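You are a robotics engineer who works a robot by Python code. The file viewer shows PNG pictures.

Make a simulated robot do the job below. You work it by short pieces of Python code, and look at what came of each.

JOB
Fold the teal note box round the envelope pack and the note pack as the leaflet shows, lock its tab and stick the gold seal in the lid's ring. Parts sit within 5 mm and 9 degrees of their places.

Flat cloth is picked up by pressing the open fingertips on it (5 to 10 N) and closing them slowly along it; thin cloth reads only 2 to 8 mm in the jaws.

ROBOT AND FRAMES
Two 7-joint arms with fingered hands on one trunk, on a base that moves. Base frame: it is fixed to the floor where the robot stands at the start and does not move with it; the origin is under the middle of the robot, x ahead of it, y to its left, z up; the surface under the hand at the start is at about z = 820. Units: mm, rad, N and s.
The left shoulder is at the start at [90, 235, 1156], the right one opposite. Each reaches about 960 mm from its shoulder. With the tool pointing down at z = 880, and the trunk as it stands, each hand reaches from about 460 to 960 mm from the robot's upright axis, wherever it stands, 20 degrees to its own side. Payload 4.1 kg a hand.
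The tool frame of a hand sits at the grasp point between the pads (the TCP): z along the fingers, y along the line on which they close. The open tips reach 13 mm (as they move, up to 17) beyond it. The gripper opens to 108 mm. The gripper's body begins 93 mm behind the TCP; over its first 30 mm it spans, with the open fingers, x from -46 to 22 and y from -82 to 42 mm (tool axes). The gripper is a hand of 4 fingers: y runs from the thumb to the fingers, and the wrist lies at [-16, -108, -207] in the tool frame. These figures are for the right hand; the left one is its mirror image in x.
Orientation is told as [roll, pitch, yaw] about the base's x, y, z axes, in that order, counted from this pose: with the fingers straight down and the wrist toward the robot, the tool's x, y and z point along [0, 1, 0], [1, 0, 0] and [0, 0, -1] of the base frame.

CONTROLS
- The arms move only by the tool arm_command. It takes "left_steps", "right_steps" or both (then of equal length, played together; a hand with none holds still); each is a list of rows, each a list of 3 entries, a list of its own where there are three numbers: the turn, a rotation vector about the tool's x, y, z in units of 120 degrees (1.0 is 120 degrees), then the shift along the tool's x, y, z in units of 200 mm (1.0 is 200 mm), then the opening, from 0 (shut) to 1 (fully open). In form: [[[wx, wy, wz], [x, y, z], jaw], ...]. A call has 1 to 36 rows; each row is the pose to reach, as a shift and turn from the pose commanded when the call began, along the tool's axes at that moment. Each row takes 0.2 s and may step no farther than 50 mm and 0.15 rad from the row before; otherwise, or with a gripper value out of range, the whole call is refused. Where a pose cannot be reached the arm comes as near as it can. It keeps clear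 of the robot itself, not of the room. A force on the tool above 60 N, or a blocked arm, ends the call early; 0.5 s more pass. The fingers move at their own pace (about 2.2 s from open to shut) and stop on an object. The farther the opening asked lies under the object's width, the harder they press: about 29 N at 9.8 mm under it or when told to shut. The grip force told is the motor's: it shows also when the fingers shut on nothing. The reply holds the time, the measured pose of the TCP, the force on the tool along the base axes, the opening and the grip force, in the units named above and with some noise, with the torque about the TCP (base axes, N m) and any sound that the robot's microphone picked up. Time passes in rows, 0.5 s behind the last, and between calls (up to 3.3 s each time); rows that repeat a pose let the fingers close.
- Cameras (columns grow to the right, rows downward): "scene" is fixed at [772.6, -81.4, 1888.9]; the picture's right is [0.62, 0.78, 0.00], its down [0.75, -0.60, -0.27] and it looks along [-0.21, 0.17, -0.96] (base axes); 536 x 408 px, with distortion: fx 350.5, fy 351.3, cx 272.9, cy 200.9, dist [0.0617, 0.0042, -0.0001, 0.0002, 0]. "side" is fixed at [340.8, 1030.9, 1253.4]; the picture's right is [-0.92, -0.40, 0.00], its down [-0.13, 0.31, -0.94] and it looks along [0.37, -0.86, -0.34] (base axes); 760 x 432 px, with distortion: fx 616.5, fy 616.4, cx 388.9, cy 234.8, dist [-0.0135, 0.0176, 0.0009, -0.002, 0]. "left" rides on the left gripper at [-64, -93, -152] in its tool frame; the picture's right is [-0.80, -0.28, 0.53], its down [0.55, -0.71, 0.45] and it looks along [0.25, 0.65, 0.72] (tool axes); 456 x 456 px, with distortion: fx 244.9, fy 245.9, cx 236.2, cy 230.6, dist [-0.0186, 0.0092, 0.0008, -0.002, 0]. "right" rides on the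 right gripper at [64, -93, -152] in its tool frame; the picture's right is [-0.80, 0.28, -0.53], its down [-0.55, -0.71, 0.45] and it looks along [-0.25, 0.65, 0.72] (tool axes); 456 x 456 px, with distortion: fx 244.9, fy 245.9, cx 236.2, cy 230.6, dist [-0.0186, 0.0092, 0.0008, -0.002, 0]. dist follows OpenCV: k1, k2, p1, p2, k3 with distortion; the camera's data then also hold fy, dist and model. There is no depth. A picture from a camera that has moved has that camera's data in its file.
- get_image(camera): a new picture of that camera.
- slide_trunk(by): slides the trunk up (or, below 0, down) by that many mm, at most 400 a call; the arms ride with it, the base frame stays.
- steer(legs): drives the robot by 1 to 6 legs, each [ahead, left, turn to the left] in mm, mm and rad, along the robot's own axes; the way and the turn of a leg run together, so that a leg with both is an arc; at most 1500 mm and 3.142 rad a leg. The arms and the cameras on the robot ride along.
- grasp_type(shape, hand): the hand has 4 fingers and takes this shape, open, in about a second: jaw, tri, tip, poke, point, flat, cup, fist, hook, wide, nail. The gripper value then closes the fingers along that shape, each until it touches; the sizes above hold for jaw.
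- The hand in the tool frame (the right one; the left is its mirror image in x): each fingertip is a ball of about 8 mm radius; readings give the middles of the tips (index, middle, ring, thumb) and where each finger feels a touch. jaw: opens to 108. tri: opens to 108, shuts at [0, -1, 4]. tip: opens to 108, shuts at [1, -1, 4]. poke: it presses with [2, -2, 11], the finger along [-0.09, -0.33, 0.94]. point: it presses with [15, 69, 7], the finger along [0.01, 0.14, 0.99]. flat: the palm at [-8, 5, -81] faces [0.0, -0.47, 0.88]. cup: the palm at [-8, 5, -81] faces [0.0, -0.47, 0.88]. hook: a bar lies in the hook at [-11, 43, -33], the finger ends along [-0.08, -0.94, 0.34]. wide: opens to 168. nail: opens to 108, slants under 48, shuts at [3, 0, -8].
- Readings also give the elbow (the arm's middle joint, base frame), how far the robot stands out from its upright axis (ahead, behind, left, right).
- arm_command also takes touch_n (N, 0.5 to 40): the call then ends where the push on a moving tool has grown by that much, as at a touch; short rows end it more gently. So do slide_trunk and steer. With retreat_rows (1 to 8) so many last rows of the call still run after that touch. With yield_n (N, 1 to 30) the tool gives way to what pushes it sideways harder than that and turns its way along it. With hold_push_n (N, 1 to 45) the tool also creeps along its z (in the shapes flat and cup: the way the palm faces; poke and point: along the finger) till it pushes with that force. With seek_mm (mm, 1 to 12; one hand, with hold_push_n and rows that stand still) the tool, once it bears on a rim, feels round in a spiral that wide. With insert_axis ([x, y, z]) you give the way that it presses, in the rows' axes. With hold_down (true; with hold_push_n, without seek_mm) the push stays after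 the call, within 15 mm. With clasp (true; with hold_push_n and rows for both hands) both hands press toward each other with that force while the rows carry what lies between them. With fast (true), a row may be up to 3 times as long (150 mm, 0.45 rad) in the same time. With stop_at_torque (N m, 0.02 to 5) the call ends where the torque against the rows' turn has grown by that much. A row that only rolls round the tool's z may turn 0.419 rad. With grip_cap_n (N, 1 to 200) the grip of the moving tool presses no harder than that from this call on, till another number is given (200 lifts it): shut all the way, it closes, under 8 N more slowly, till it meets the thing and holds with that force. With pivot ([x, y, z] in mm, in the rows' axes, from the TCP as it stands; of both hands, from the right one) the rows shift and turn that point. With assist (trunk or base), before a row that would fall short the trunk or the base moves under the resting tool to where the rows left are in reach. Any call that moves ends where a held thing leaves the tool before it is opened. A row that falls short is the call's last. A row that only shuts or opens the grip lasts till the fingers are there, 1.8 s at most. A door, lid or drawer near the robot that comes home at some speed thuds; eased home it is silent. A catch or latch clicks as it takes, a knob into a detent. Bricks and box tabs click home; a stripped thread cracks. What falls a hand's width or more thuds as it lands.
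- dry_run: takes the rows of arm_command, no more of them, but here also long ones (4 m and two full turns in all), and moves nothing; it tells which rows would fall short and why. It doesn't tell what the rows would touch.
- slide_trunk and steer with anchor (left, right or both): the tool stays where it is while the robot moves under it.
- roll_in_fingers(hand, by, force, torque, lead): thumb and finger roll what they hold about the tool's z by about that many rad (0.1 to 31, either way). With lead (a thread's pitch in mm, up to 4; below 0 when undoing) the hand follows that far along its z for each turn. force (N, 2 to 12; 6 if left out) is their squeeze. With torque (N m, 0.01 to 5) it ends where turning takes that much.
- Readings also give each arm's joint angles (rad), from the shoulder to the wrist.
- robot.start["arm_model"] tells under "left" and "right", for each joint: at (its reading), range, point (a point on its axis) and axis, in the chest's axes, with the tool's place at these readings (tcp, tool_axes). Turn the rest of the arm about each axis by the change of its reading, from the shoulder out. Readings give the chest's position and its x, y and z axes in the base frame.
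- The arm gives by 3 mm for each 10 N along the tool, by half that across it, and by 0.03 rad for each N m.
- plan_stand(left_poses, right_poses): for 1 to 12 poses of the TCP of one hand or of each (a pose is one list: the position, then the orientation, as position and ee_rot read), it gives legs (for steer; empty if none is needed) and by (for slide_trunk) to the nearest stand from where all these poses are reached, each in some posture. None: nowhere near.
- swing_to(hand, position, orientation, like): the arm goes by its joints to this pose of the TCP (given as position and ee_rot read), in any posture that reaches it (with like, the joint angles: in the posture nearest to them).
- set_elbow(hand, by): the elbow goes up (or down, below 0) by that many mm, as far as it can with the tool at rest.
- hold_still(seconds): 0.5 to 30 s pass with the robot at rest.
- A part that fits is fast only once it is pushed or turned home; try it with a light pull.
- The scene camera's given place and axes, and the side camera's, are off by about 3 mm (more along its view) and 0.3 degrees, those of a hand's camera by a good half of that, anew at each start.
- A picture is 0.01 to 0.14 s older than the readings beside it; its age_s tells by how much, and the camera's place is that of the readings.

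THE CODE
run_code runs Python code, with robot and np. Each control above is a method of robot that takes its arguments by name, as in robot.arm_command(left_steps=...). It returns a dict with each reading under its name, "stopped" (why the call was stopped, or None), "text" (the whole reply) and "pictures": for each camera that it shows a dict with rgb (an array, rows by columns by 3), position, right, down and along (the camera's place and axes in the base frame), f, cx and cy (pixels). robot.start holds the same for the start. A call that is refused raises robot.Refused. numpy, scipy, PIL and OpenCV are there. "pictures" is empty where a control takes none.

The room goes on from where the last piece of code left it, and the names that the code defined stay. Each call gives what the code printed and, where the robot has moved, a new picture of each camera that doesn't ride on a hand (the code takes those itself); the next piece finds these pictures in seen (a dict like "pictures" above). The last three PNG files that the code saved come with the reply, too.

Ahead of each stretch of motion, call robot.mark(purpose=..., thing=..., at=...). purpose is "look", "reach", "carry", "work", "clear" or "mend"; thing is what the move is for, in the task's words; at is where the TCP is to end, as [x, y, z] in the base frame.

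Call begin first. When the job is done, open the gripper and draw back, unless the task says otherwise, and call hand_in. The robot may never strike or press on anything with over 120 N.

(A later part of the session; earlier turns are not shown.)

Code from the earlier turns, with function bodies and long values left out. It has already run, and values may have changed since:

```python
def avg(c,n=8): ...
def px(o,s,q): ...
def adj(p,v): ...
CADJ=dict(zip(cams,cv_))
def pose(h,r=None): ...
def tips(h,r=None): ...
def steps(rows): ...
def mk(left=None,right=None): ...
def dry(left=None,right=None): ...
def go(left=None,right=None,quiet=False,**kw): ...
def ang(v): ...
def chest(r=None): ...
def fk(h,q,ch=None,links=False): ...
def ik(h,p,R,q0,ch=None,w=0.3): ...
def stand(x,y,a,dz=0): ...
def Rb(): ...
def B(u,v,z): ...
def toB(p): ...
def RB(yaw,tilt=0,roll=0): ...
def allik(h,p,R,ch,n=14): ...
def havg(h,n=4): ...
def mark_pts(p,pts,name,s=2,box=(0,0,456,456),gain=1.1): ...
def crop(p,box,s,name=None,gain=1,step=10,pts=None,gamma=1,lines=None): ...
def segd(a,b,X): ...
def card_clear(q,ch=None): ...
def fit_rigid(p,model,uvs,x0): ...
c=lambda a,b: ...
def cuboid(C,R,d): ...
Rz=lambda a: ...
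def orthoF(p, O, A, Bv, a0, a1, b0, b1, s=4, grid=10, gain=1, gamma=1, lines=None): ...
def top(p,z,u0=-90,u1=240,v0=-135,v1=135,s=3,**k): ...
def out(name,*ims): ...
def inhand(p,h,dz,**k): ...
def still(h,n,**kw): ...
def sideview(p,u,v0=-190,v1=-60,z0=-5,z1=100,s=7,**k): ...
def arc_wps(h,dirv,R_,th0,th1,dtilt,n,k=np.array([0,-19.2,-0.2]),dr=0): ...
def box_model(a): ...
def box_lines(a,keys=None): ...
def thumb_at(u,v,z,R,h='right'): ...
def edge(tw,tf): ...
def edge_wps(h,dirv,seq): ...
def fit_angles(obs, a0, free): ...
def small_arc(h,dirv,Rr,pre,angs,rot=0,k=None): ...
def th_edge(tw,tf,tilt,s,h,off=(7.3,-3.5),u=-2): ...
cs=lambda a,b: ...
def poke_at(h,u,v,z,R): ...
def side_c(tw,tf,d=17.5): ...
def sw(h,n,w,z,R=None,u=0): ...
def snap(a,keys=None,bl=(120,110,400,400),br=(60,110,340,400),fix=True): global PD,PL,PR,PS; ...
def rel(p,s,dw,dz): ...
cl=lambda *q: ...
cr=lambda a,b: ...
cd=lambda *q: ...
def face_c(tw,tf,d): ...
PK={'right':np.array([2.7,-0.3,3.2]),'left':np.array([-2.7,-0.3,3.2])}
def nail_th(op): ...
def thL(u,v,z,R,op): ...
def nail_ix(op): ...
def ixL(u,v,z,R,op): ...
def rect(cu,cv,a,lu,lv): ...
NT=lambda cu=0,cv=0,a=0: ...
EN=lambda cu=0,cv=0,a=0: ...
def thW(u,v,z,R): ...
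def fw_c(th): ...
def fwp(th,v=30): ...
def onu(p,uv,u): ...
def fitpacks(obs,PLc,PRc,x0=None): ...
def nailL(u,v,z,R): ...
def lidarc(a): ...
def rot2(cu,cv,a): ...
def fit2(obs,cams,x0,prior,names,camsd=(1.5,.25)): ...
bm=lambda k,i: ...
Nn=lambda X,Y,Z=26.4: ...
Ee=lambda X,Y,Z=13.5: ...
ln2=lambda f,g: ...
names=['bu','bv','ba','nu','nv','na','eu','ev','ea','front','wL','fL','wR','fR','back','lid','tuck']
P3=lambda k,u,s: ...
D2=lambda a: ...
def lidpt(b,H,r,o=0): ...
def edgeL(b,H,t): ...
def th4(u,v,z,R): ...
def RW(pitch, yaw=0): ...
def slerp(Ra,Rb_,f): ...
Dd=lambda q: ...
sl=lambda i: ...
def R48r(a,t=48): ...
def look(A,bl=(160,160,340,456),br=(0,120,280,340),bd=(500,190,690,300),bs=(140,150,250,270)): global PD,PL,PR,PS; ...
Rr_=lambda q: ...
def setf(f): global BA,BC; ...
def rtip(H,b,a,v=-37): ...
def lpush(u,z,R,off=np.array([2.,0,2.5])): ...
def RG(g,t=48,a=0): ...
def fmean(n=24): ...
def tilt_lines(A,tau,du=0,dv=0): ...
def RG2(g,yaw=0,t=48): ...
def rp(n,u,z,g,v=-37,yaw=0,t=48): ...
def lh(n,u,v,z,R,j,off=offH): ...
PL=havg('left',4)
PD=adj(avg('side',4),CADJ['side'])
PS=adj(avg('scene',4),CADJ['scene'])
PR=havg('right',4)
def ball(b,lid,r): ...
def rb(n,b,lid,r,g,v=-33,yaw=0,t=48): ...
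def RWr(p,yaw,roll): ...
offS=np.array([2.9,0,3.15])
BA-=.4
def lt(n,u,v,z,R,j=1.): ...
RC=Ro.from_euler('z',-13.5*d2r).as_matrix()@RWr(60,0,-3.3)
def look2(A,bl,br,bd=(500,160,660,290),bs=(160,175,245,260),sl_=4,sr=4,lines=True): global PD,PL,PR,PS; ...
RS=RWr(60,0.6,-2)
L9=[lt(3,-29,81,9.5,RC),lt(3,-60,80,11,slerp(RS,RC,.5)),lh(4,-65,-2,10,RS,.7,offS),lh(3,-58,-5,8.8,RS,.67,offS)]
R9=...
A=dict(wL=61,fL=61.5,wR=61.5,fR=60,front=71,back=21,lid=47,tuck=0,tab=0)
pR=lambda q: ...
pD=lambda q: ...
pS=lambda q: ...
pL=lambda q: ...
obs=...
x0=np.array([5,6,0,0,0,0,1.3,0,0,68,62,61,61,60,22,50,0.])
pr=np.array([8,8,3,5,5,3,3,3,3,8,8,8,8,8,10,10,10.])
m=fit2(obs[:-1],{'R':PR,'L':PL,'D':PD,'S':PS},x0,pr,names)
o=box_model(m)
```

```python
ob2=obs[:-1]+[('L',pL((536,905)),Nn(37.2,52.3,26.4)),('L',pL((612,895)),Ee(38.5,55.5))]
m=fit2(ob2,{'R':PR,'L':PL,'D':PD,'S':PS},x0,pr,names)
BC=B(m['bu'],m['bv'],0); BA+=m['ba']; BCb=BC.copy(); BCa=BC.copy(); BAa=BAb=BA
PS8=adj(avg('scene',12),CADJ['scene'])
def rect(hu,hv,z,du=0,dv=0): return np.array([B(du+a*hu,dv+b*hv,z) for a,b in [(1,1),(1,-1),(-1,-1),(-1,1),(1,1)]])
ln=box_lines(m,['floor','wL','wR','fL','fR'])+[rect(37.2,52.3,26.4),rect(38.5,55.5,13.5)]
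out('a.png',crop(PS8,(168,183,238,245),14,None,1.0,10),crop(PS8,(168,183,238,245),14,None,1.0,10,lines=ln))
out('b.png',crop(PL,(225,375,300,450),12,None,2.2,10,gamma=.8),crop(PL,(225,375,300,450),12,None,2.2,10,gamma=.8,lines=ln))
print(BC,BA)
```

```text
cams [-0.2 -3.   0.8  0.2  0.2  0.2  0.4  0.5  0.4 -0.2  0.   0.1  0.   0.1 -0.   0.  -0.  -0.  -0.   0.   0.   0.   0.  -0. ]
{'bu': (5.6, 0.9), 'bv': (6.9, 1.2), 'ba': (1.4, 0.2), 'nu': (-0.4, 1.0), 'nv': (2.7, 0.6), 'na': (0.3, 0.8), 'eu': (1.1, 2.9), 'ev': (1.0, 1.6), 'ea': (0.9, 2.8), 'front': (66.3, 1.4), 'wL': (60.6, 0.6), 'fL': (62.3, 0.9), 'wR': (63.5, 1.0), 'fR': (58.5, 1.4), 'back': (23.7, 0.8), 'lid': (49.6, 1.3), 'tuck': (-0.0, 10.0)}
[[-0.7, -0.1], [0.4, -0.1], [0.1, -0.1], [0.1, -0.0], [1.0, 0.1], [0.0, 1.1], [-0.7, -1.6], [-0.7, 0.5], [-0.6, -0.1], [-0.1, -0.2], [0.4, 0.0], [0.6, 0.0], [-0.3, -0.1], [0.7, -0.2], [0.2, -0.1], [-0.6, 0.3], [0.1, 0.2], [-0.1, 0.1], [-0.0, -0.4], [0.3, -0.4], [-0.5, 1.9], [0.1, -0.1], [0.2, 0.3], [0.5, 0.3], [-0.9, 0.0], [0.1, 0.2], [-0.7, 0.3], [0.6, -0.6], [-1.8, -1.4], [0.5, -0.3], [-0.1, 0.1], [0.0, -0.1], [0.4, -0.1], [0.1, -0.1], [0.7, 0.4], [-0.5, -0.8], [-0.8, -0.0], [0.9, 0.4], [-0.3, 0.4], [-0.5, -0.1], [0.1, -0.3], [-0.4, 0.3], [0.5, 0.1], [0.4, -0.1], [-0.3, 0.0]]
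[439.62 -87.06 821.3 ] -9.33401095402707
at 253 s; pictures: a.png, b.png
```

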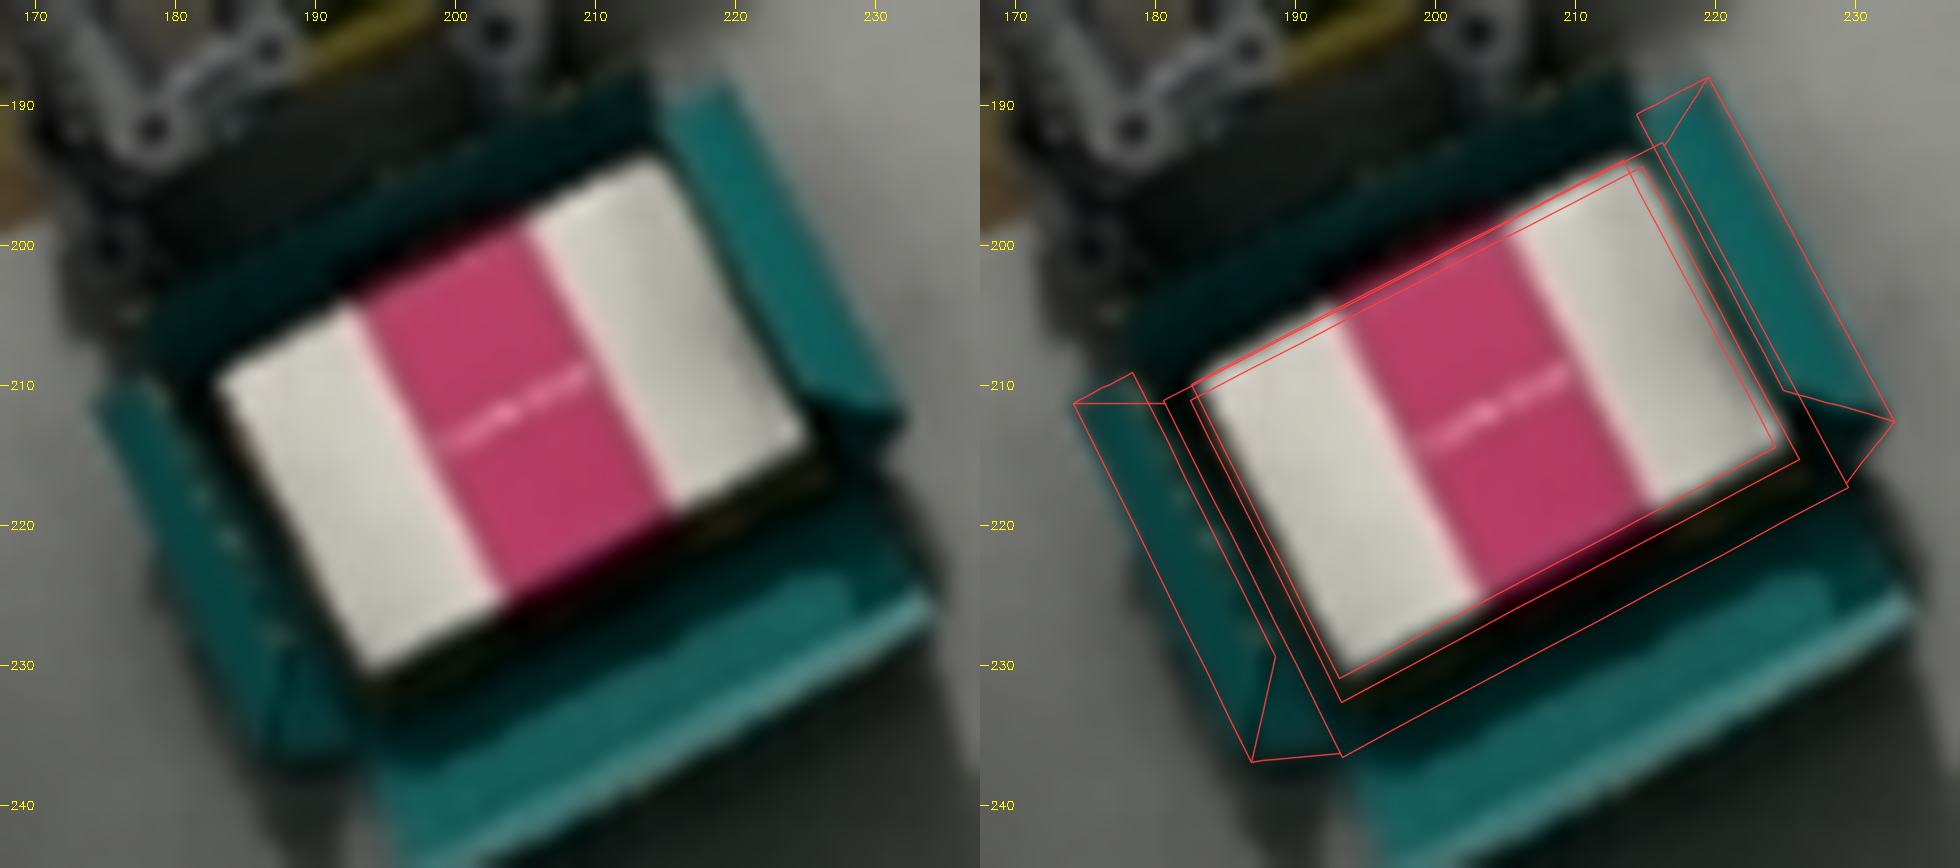

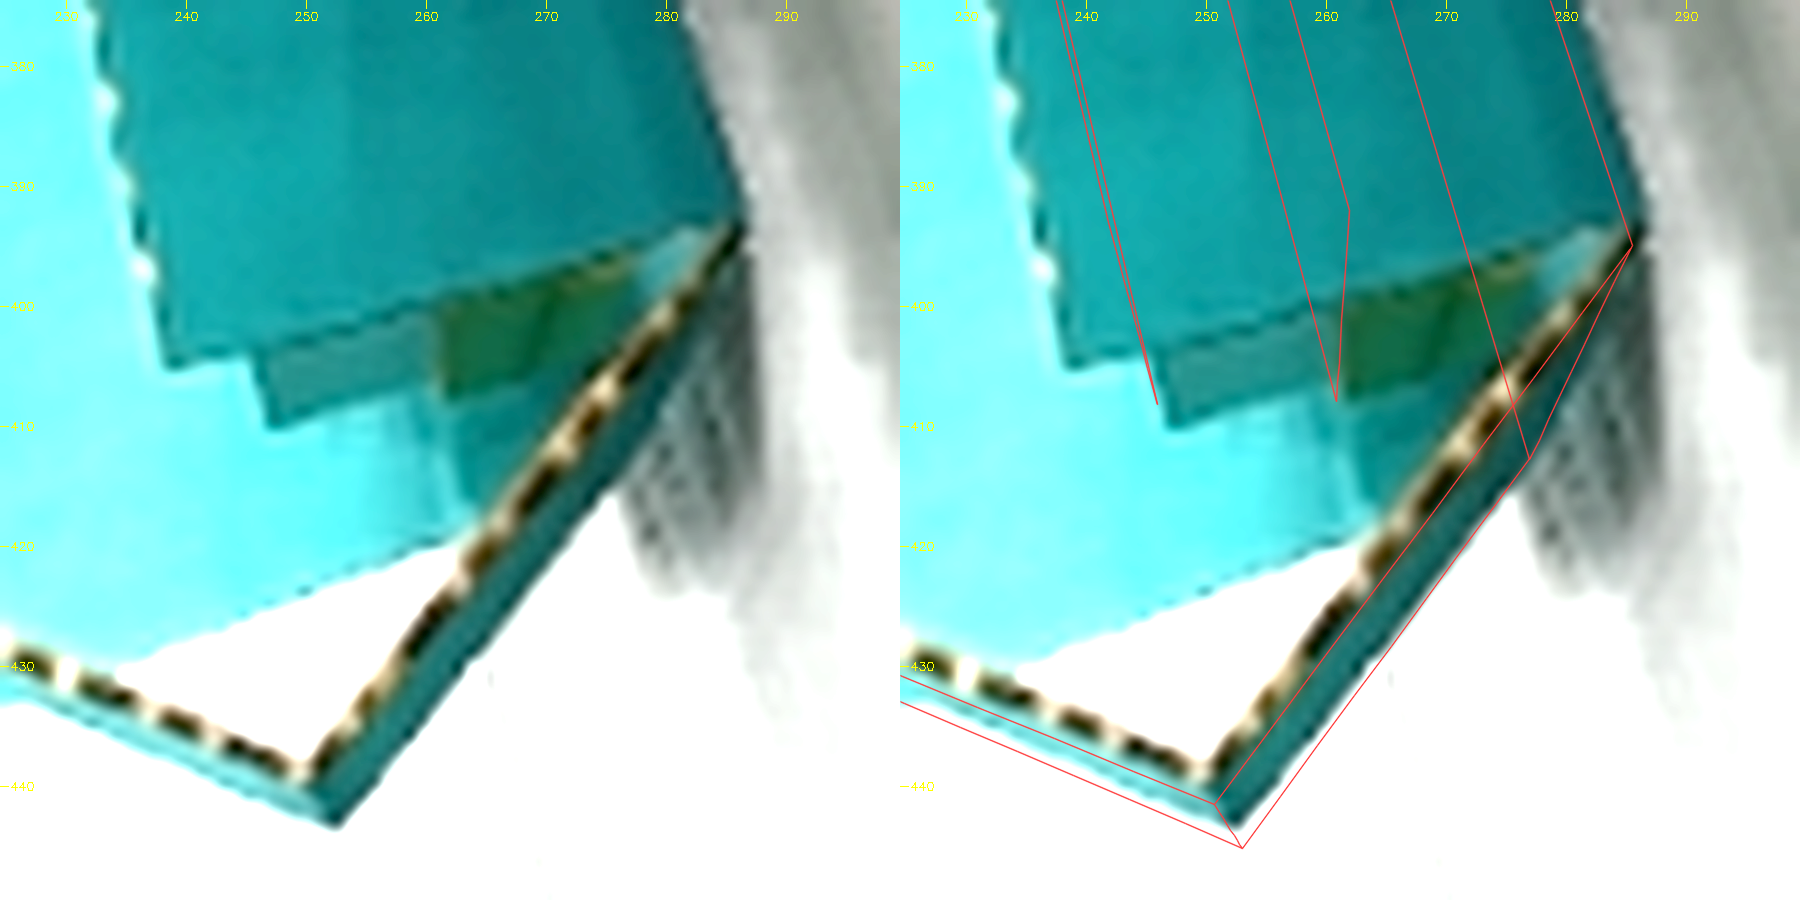

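```python
RS=RWr(60,0.3,-2.5)
L10=[lh(3,-56.5,-4,9.6,RS,.67,offS)]
R10=[rp(3,86,22,16,-50,-6),rb(3,34,74,11,12,-37,-3),rb(3,46,79,11.5,7,-35,-1,46),rb(3,60,80,11.5,2,-34,0,42)]
print([np.round(toB(w[1]+w[2]@PK['right']),1) for w in R10]); dry(L10,R10)
robot.mark(purpose='work',thing='front wall and back wall of the note box: fold them up',at=R10[-1][1].tolist())
r=go(L10,R10); 
print(np.round([toB(t) for t in tips('left')[[0,3]]],1), np.round(toB(tips('right')[0]),1))
A=dict(wL=62,fL=66,wR=64,fR=63,front=80,back=60,lid=77,tuck=0,tab=0)
look2(A,(110,220,300,456),(20,130,280,380),sl_=3,sr=4)
```

```text
[array([ 86., -50.,  22.]), array([ 78.1, -37. ,  31.4]), array([ 69.4, -35. ,  37.8]), array([ 59.2, -34. ,  42.3])]
{'left_steps': (12, array([4.26, 0.01])), 'right_steps': (12, array([7.1 , 0.05]))}
every row is in reach
left fingertips at the last pose, as now bent (base frame): [[374.0, -125.0, 831.0], [340.0, -69.0, 864.0], [341.0, -65.0, 883.0], [390.0, -38.0, 831.0]]
right fingertips at the last pose, as now bent (base frame): [[493.0, -131.0, 865.0], [499.0, -172.0, 902.0], [516.0, -182.0, 905.0], [485.0, -164.0, 898.0]]
t 255.4 stopped: None
left [378.  -81.5 830.2] [ 59.93  -3.04 -98.95] F [-1.0, 1.0, 0.7] T [0.02, 0.0, 0.03] open 74.9 grip 0.0 nail
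   tips [[0.0, 43.3, 4.3], [9.7, -3.8, -50.6], [27.1, -7.1, -59.2], [4.8, -45.2, 2.9]] q [0.744, 0.712, -1.337, 2.068, -0.267, -0.794, 0.12] elb [196.7, 393.6, 934.2]
right [ 495.2 -133.8  868. ] [  3.04 -42.    78.55] F [0.9, -0.6, 0.7] T [0.02, 0.01, 0.01] open 0.1 grip 0.0 poke
   tips [[1.2, 4.2, 5.2], [-9.8, -3.7, -50.8], [-27.3, -6.7, -58.7], [5.9, -3.1, -44.7]] q [0.86, 0.382, -0.265, 1.119, 1.873, -1.342, -1.183] elb [131.4, -369.5, 942.7]
  > left_touch: [-, -, -, [8.4, -49.0, 10.8]]
  > right_touch: [[7.1, 2.1, 6.8], -, -, -]
  > left joints allow a turn about the tool's z of: [2.967, -1.745]
  > right joints allow a turn about the tool's z of: [4.014, -0.524]
[[-57.7 -47.8   9. ]
 [-57.1  40.8   9.2]] [ 61.2 -30.5  45.7]
at 255 s; pictures: scene, side, a.png, b.png
```

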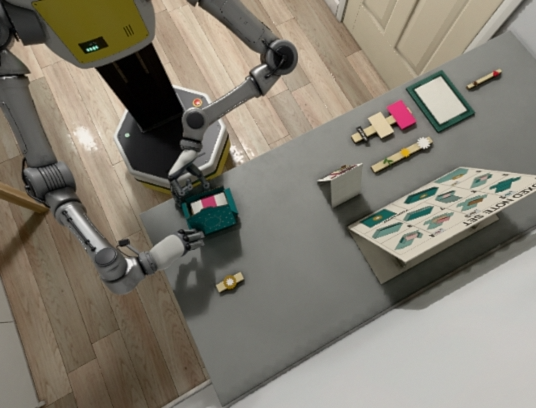

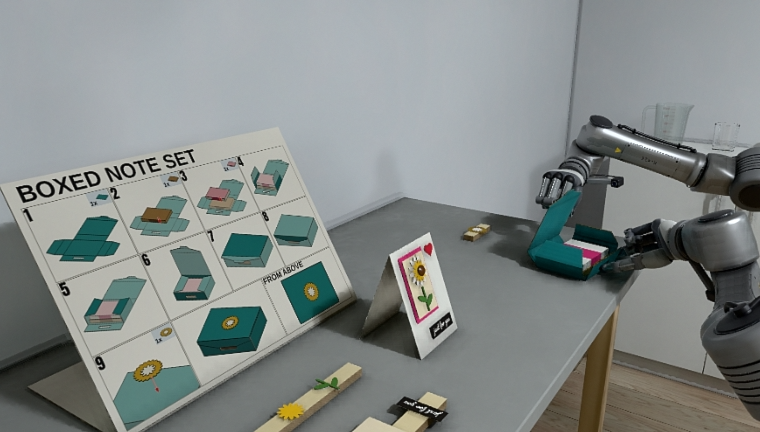

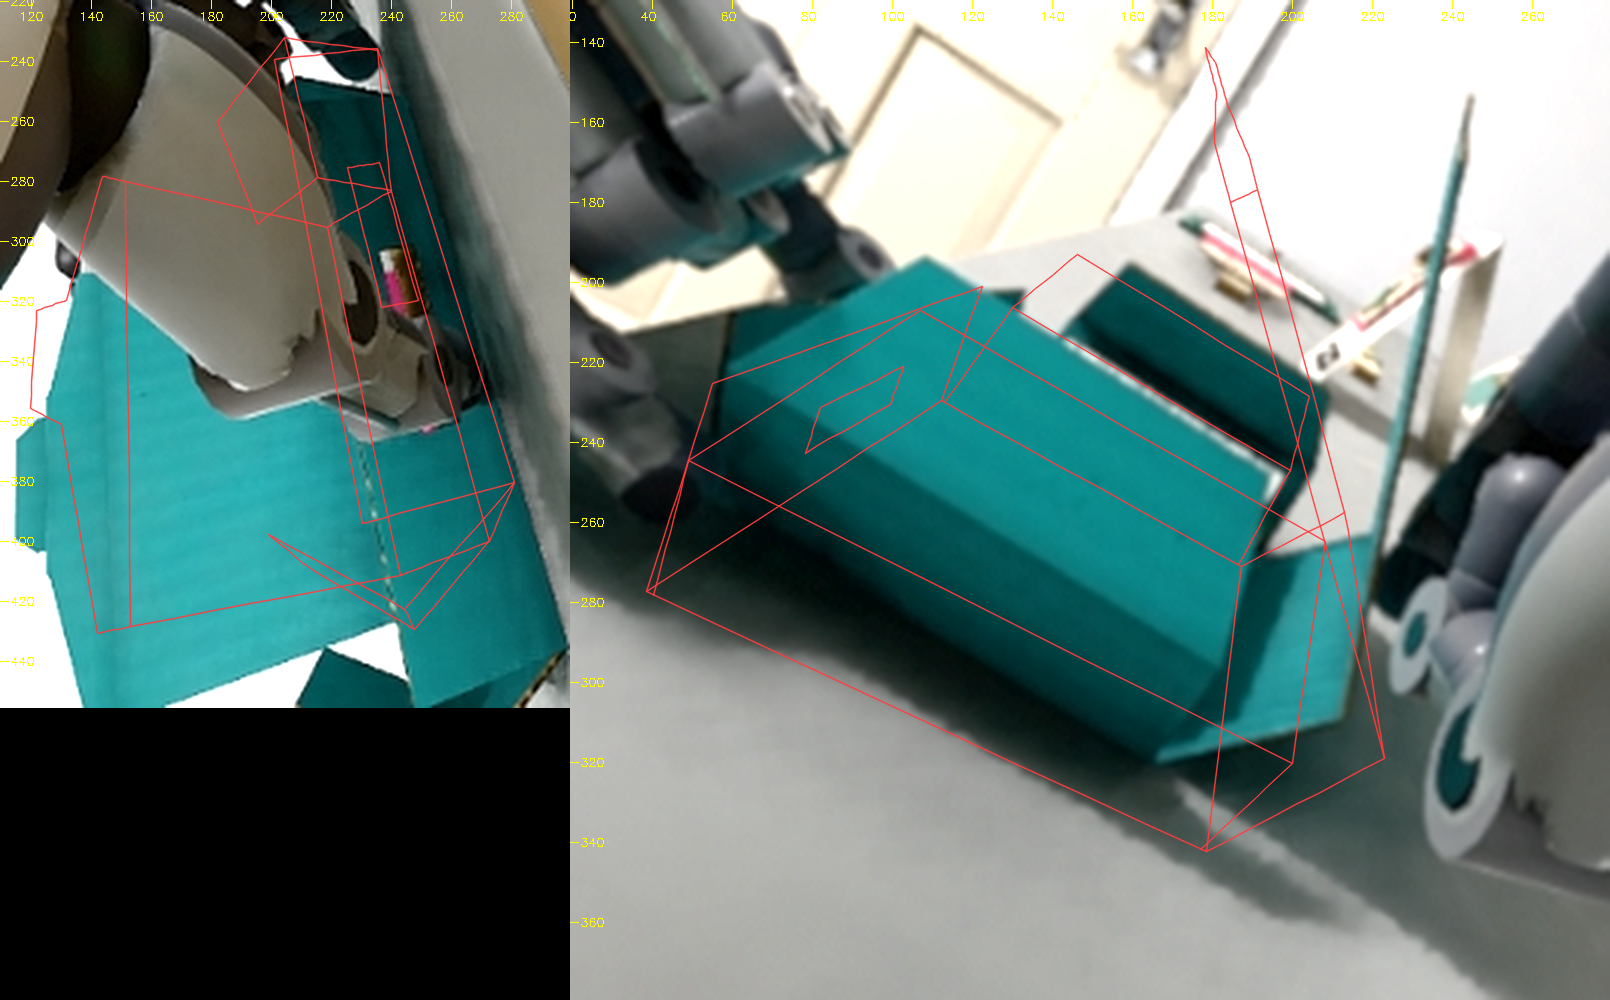

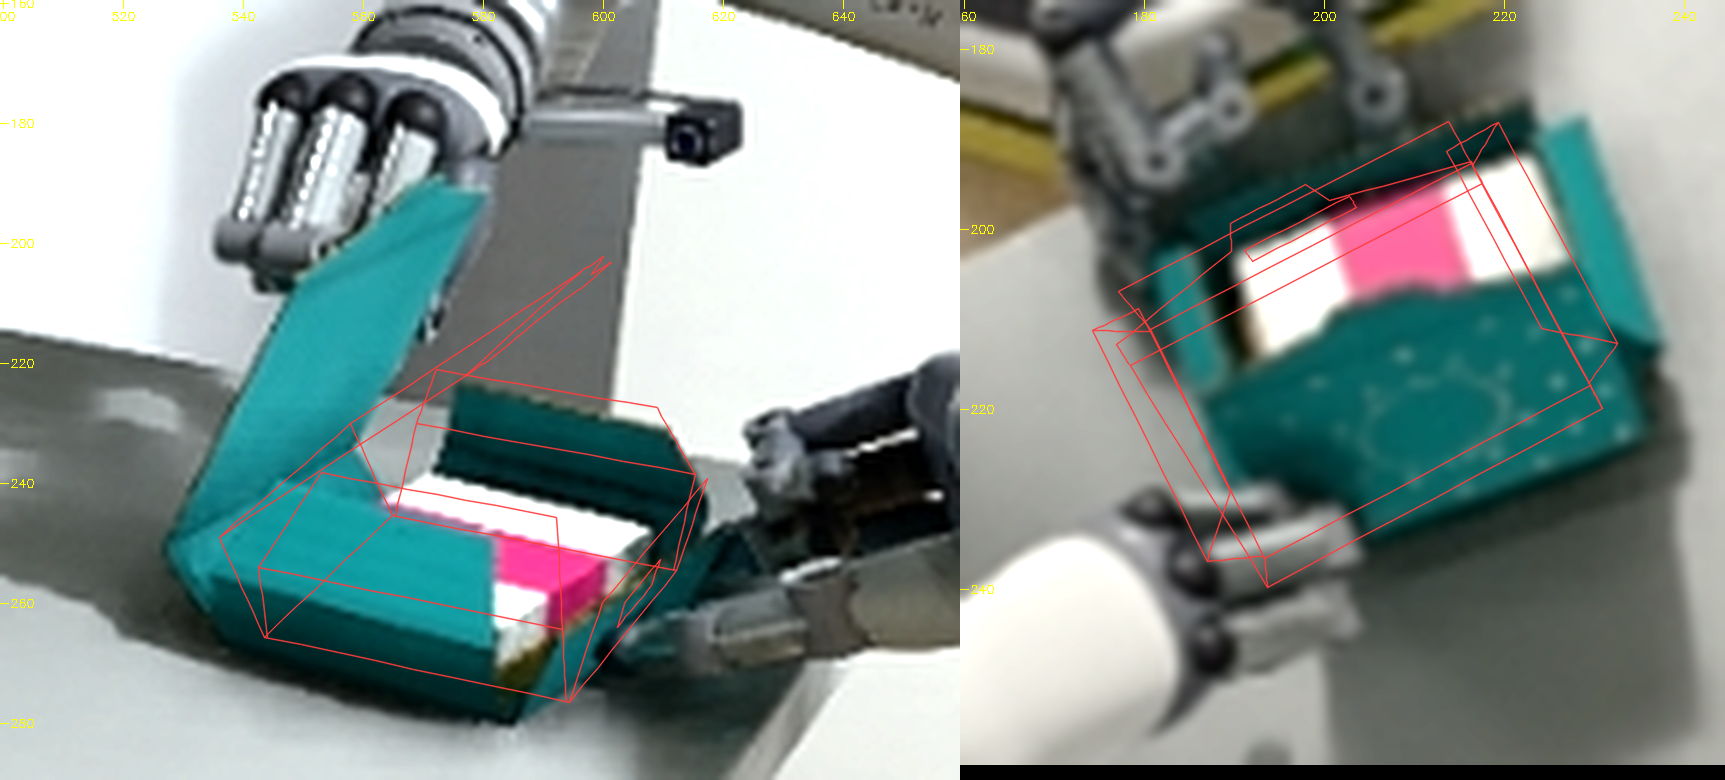

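```python
out('a.png',crop(PR,(20,140,290,340),6,None,2.0,10,gamma=.8))
out('b.png',crop(PD,(515,180,630,290),8,None,2.0,10,gamma=.85),crop(PS,(170,175,245,250),12,None,1.7,10,gamma=.8))
out('c.png',crop(PL,(100,220,320,456),5,None,1.8,10,gamma=.8))
```

```text
at 255 s; pictures: a.png, b.png, c.png
```

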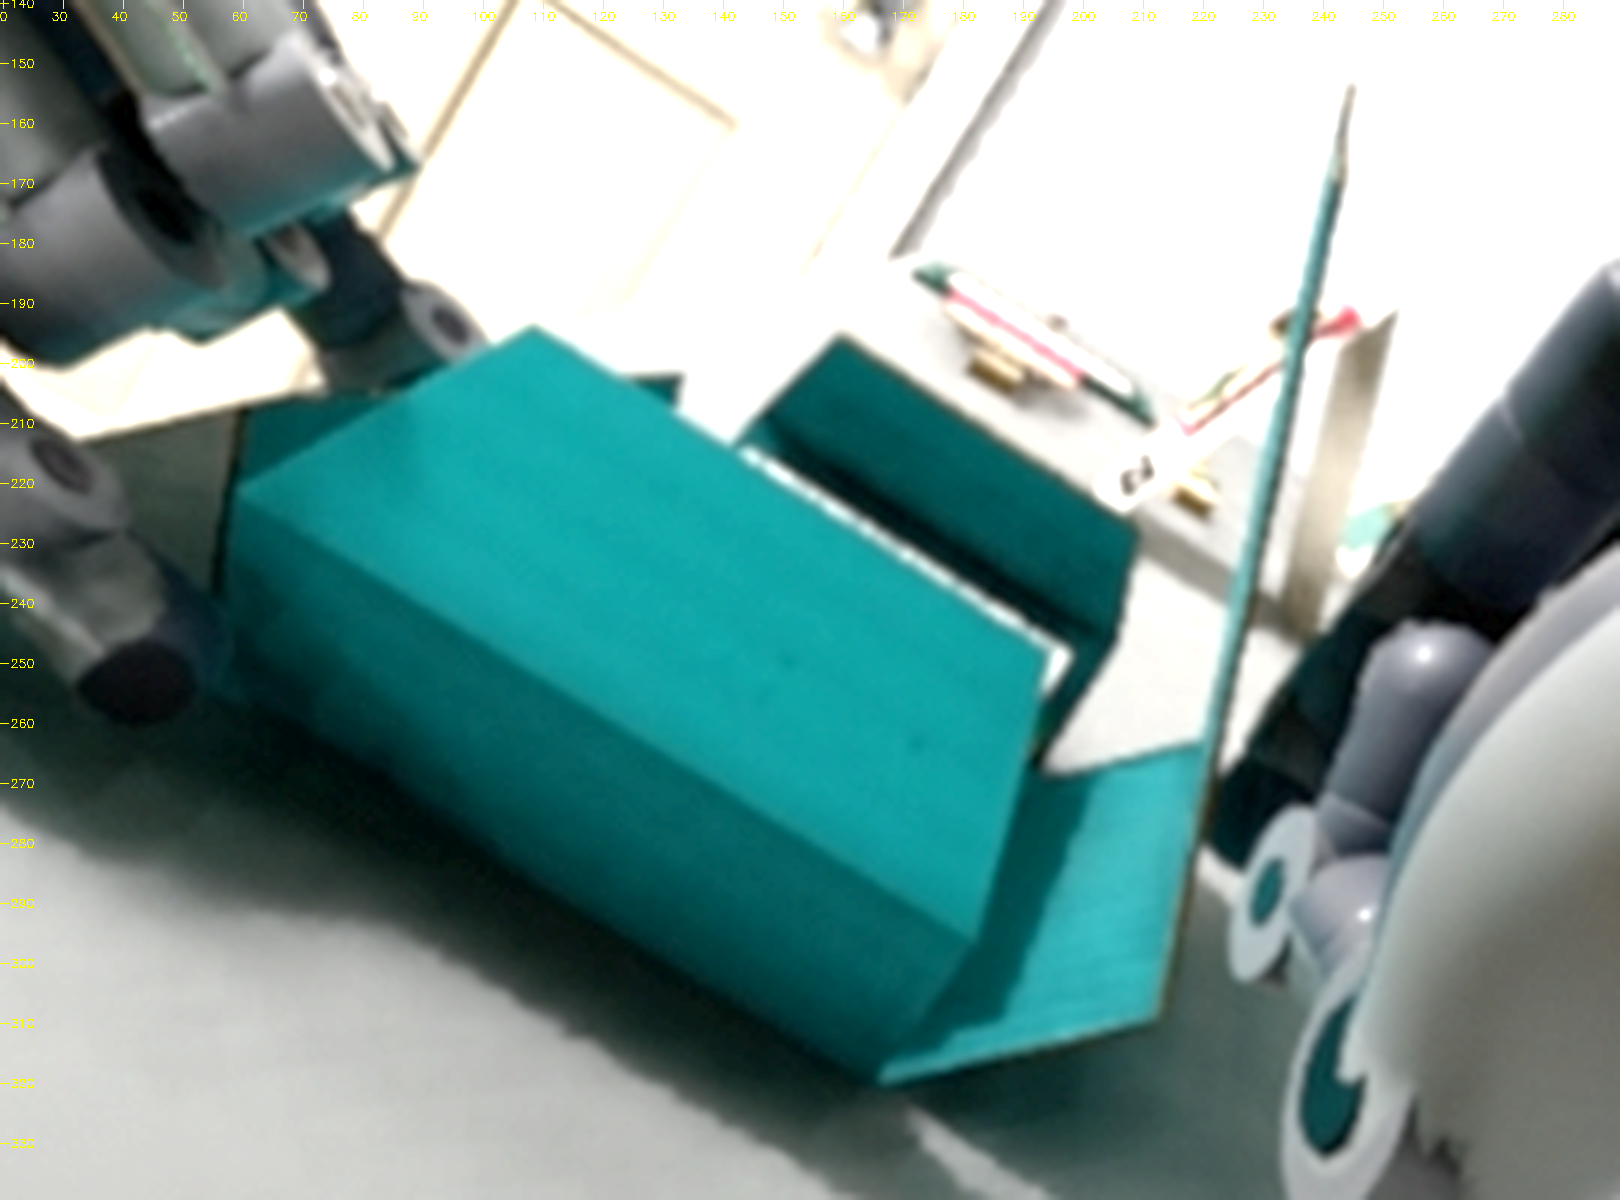

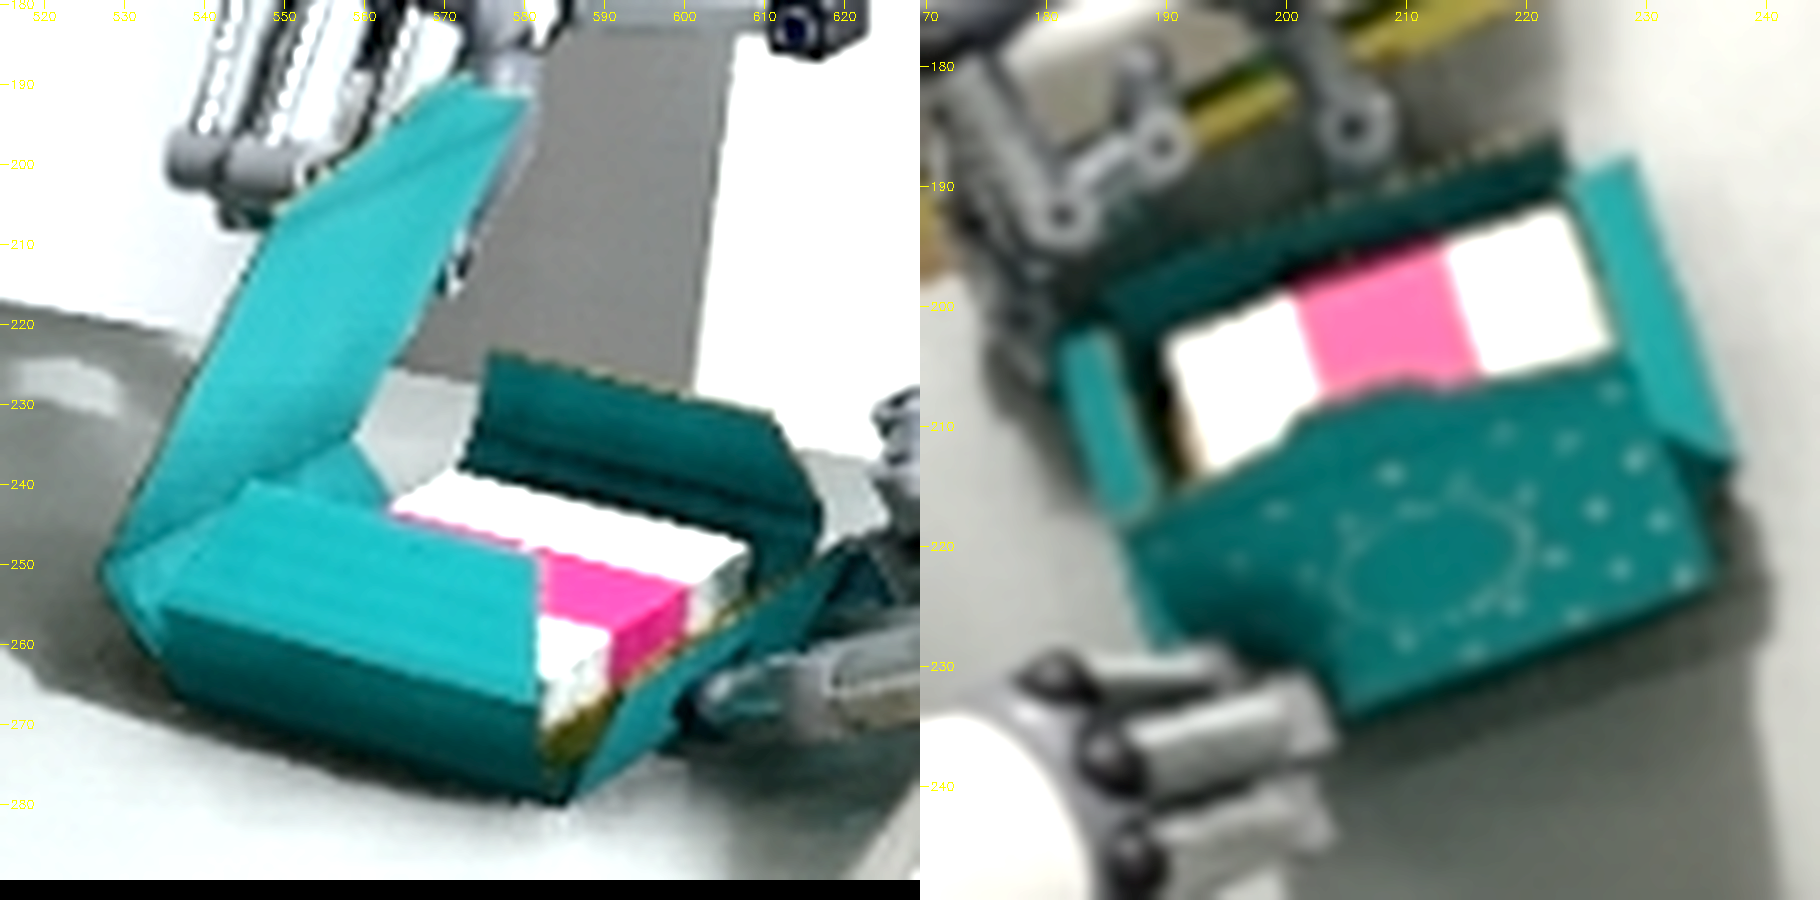

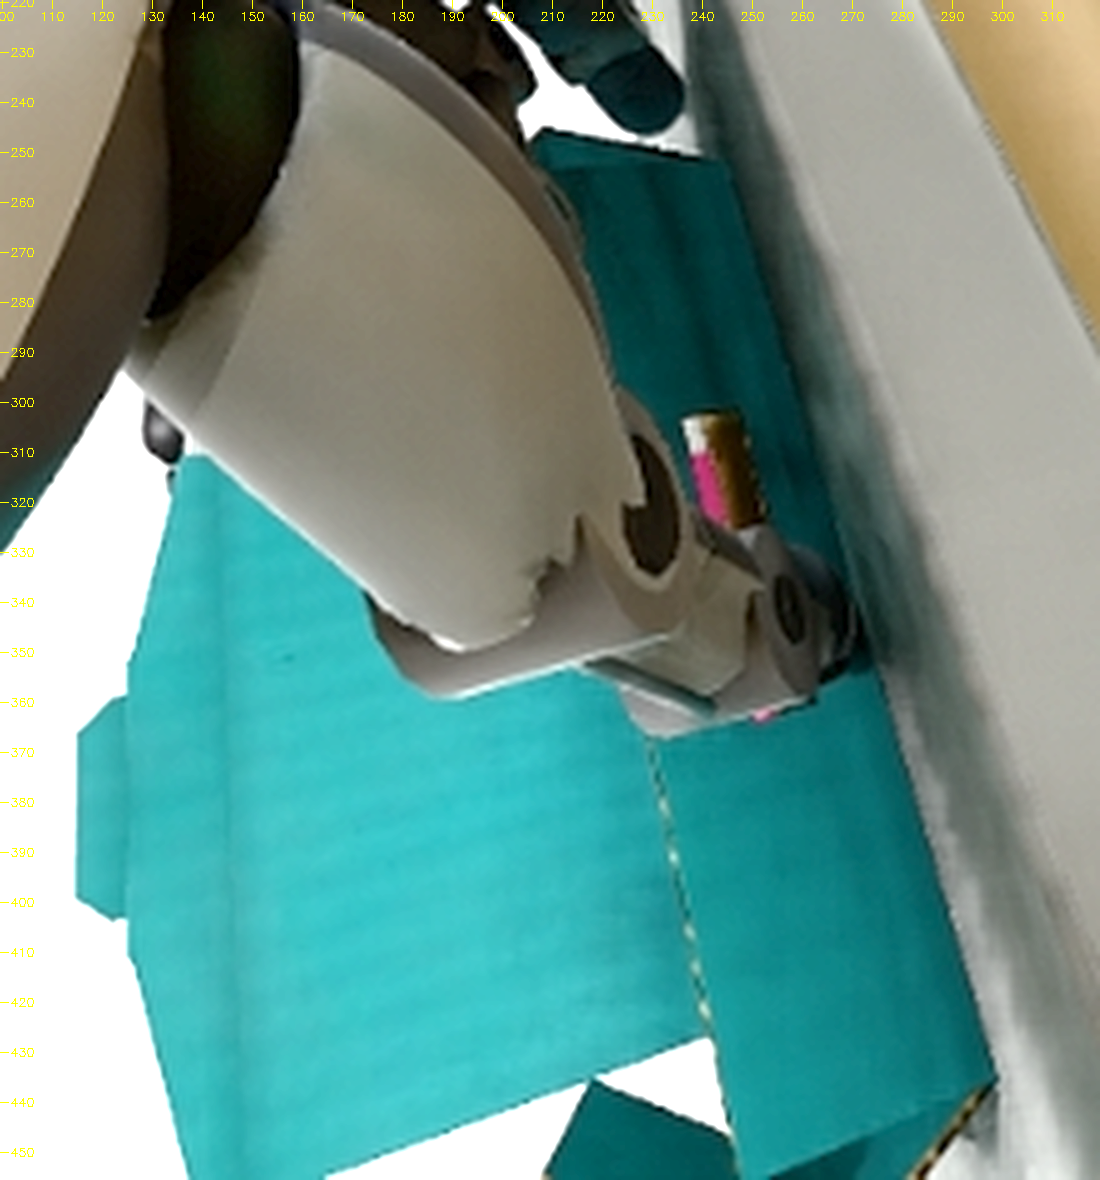

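```python
pR=lambda q:px((20,140),6,q); pD=lambda q:px((515,180),8,q); pS=lambda q:px((170,175),12,(q[0]-920,q[1])); pL=lambda q:px((100,220),5,q)
obs=[('R',pR((841,331)),bm('fL',2)),('R',pR((1139,535)),bm('fL',1)),('R',pR((1117,642)),bm('wL',1)),('R',pR((1046,655)),bm('fR',1)),('R',pR((978,942)),bm('wR',1)),('R',pR((878,1086)),bm('floor',1)),('R',pR((234,488)),bm('wR',2)),
('R',pR((1161,1020)),bm('back',2)),('R',pR((534,323)),bm('fR',2)),('R',pR((684,373)),bm('front',1)),('R',pR((243,408)),bm('front',2)),('R',pR((1040,772)),bm('floor',0)),
('L',pL((997,1078)),bm('floor',3)),('L',pL((724,160)),bm('floor',2)),('L',pL((592,1078)),bm('fL',1)),('L',pL((741,410)),sl(3)),('L',pL((682,417)),sl(2)),('L',pL((183,456)),bm('tuck',6)),
('D',pD((487,349)),bm('fR',1)),('D',pD((773,410)),bm('fR',2)),('D',pD((826,510)),bm('wR',2)),('D',pD((157,604)),bm('wL',1)),('D',pD((541,708)),bm('wL',2)),('D',pD((567,805)),bm('floor',3)),('D',pD((538,560)),bm('fL',2)),('D',pD((100,568)),bm('back',1)),('D',pD((357,432)),bm('back',2)),('D',pD((530,97)),bm('tuck',6)),
('S',pS((1055,335)),bm('wR',2)),('S',pS((1637,155)),bm('wL',2)),('S',pS((1738,462)),bm('wL',1)),('S',pS((1560,128)),bm('front',1)),('S',pS((1717,583)),bm('back',1)),
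('S',pS((1165,340)),Nn(-37.2,-52.3)),('S',pS((1563,203)),Nn(-37.2,52.3)),('D',pD((750,545)),Nn(-37.2,-52.3)),('D',pD((455,472)),Nn(37.2,-52.3)),('R',pR((1074,652)),Nn(37.2,52.3)),('R',pR((738,448)),Nn(-37.2,52.3))]
x0=np.array([0,25,-8,0,2.7,0,1.1,1,0,78,61,62,63,59,45,75,0.]); pr=np.array([10,10,6,5,5,3,3,3,3,8,8,8,8,8,10,10,10.])
m=fit2(obs,{'R':PR,'L':PL,'D':PD,'S':PS},x0,pr,names)
o=box_model(m); print(o['fL'][1],o['fR'][1])
BC=B(m['bu'],m['bv'],0); BA+=m['ba']; BCb=BC.copy(); BCa=BC.copy(); BAa=BAb=BA; print(BC,BA)
print(np.round([toB(t) for t in tips('left')[[0,3]]],1), np.round(toB(tips('right')[0]),1))
```

```text
cams [-0.5 -1.8  0.6 -0.   0.3 -0.1  0.9  0.   1.1 -0.2 -0.1  0.1 -0.   0.1 -0.1  0.1  0.  -0.   0.   0.1 -0.   0.  -0.  -0. ]
{'bu': (-1.7, 1.0), 'bv': (21.6, 1.2), 'ba': (-8.9, 0.2), 'nu': (-0.4, 0.7), 'nv': (3.3, 1.2), 'na': (-0.0, 0.6), 'eu': (1.1, 3.0), 'ev': (1.0, 3.0), 'ea': (0.0, 3.0), 'front': (72.6, 1.0), 'wL': (59.7, 1.0), 'fL': (64.0, 1.7), 'wR': (64.1, 1.0), 'fR': (60.5, 1.5), 'back': (46.4, 1.2), 'lid': (65.2, 1.8), 'tuck': (-1.1, 10.1)}
[[-1.3, -0.2], [0.1, -1.3], [0.2, 1.1], [1.3, -0.6], [-0.5, -0.2], [0.7, 0.0], [-0.2, 0.4], [-1.5, 0.8], [0.1, 0.1], [0.0, -0.4], [0.3, -1.2], [0.5, 0.9], [-0.3, -0.1], [0.3, 0.2], [0.4, 0.1], [-0.1, -0.3], [0.1, 0.2], [-0.5, 0.1], [-0.1, -0.0], [-0.3, 0.4], [0.6, 0.3], [0.2, 0.1], [-0.2, 0.1], [-0.4, 0.1], [1.1, -0.8], [-0.3, 0.4], [-0.5, 0.3], [0.7, -1.0], [0.3, 0.8], [-0.4, -0.5], [0.5, 0.3], [-0.1, -0.1], [-0.1, -0.5], [0.4, -0.1], [-0.2, 0.1], [0.3, -0.1], [-0.4, -0.1], [-1.0, 0.5], [0.3, -0.1]]
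[35.   59.72 54.79] [ 35.   -57.14  55.65]
[441.48 -65.47 821.3 ] -18.198093134825896
[[-44.7 -77.2   9. ]
 [-57.7  10.4   9.2]] [ 70.1 -41.8  45.7]
at 255 s; pictures: none, as the robot has not moved
```

```python
RS=RWr(60,0.3,-2.0)
R11=[rp(3,82,36,10,-41,-1,45),rp(3,90,22,16,-39,-4,47),rp(4,90,18,17,-36,-4,47)]
L11=[(1,None,None,None),lh(4,-66,-32,11,RS,.67,offS),lh(4,-64,-4,10,RS,.67,offS),lh(2,-58.5,-2,9.6,RS,.67,offS)]
dry(L11,R11)
robot.mark(purpose='mend',thing='front wall of the note box: square the stop to the shifted box',at=L11[-1][1].tolist())
r=go(L11,R11); 
print(np.round([toB(t) for t in tips('left')[[0,3]]],1), np.round(toB(tips('right')[0]),1))
A=dict(wL=60.5,fL=62.5,wR=63.5,fR=59,front=68,back=24,lid=53,tuck=0,tab=0)
look2(A,(110,220,300,456),(20,130,300,350),sl_=3,sr=4)
```

```text
{'left_steps': (11, array([9.13, 0.05])), 'right_steps': (11, array([6.53, 0.09]))}
every row is in reach
left fingertips at the last pose, as now bent (base frame): [[371.0, -91.0, 830.0], [346.0, -31.0, 864.0], [348.0, -27.0, 883.0], [400.0, -6.0, 832.0]]
right fingertips at the last pose, as now bent (base frame): [[519.0, -124.0, 840.0], [520.0, -174.0, 868.0], [534.0, -188.0, 866.0], [508.0, -163.0, 868.0]]
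t 258.1 stopped: None
left [381.1 -48.8 829.8] [  59.99   -2.06 -107.83] F [0.1, 0.0, 0.0] T [0.02, -0.03, -0.04] open 72.6 grip 0.0 nail
   tips [[0.0, 43.3, 4.3], [9.7, -3.8, -50.6], [27.1, -7.1, -59.2], [5.0, -43.4, 3.1]] q [0.747, 0.867, -1.34, 2.08, -0.223, -0.534, 0.075] elb [193.3, 441.6, 974.0]
right [ 518.  -130.3  839.3] [ 23.38 -44.46  51.11] F [-0.2, -0.3, 1.0] T [0.01, -0.02, 0.01] open 0.1 grip 0.1 poke
   tips [[2.0, 1.7, 2.8], [-9.8, -3.7, -50.8], [-27.3, -6.7, -58.7], [5.9, -3.1, -44.7]] q [0.799, 0.349, -0.248, 1.079, 1.881, -1.145, -1.009] elb [116.2, -358.1, 921.4]
  > left_touch: [[5.2, 48.3, 12.5], -, -, -]
  > left joints allow a turn about the tool's z of: [2.094, -1.222]
  > right joints allow a turn about the tool's z of: [3.316, -0.349]
[[-58.6 -46.3   7.9]
 [-57.7  40.5   9.7]] [ 91.1 -34.3  17.9]
at 258 s; pictures: scene, side, a.png, b.png
```

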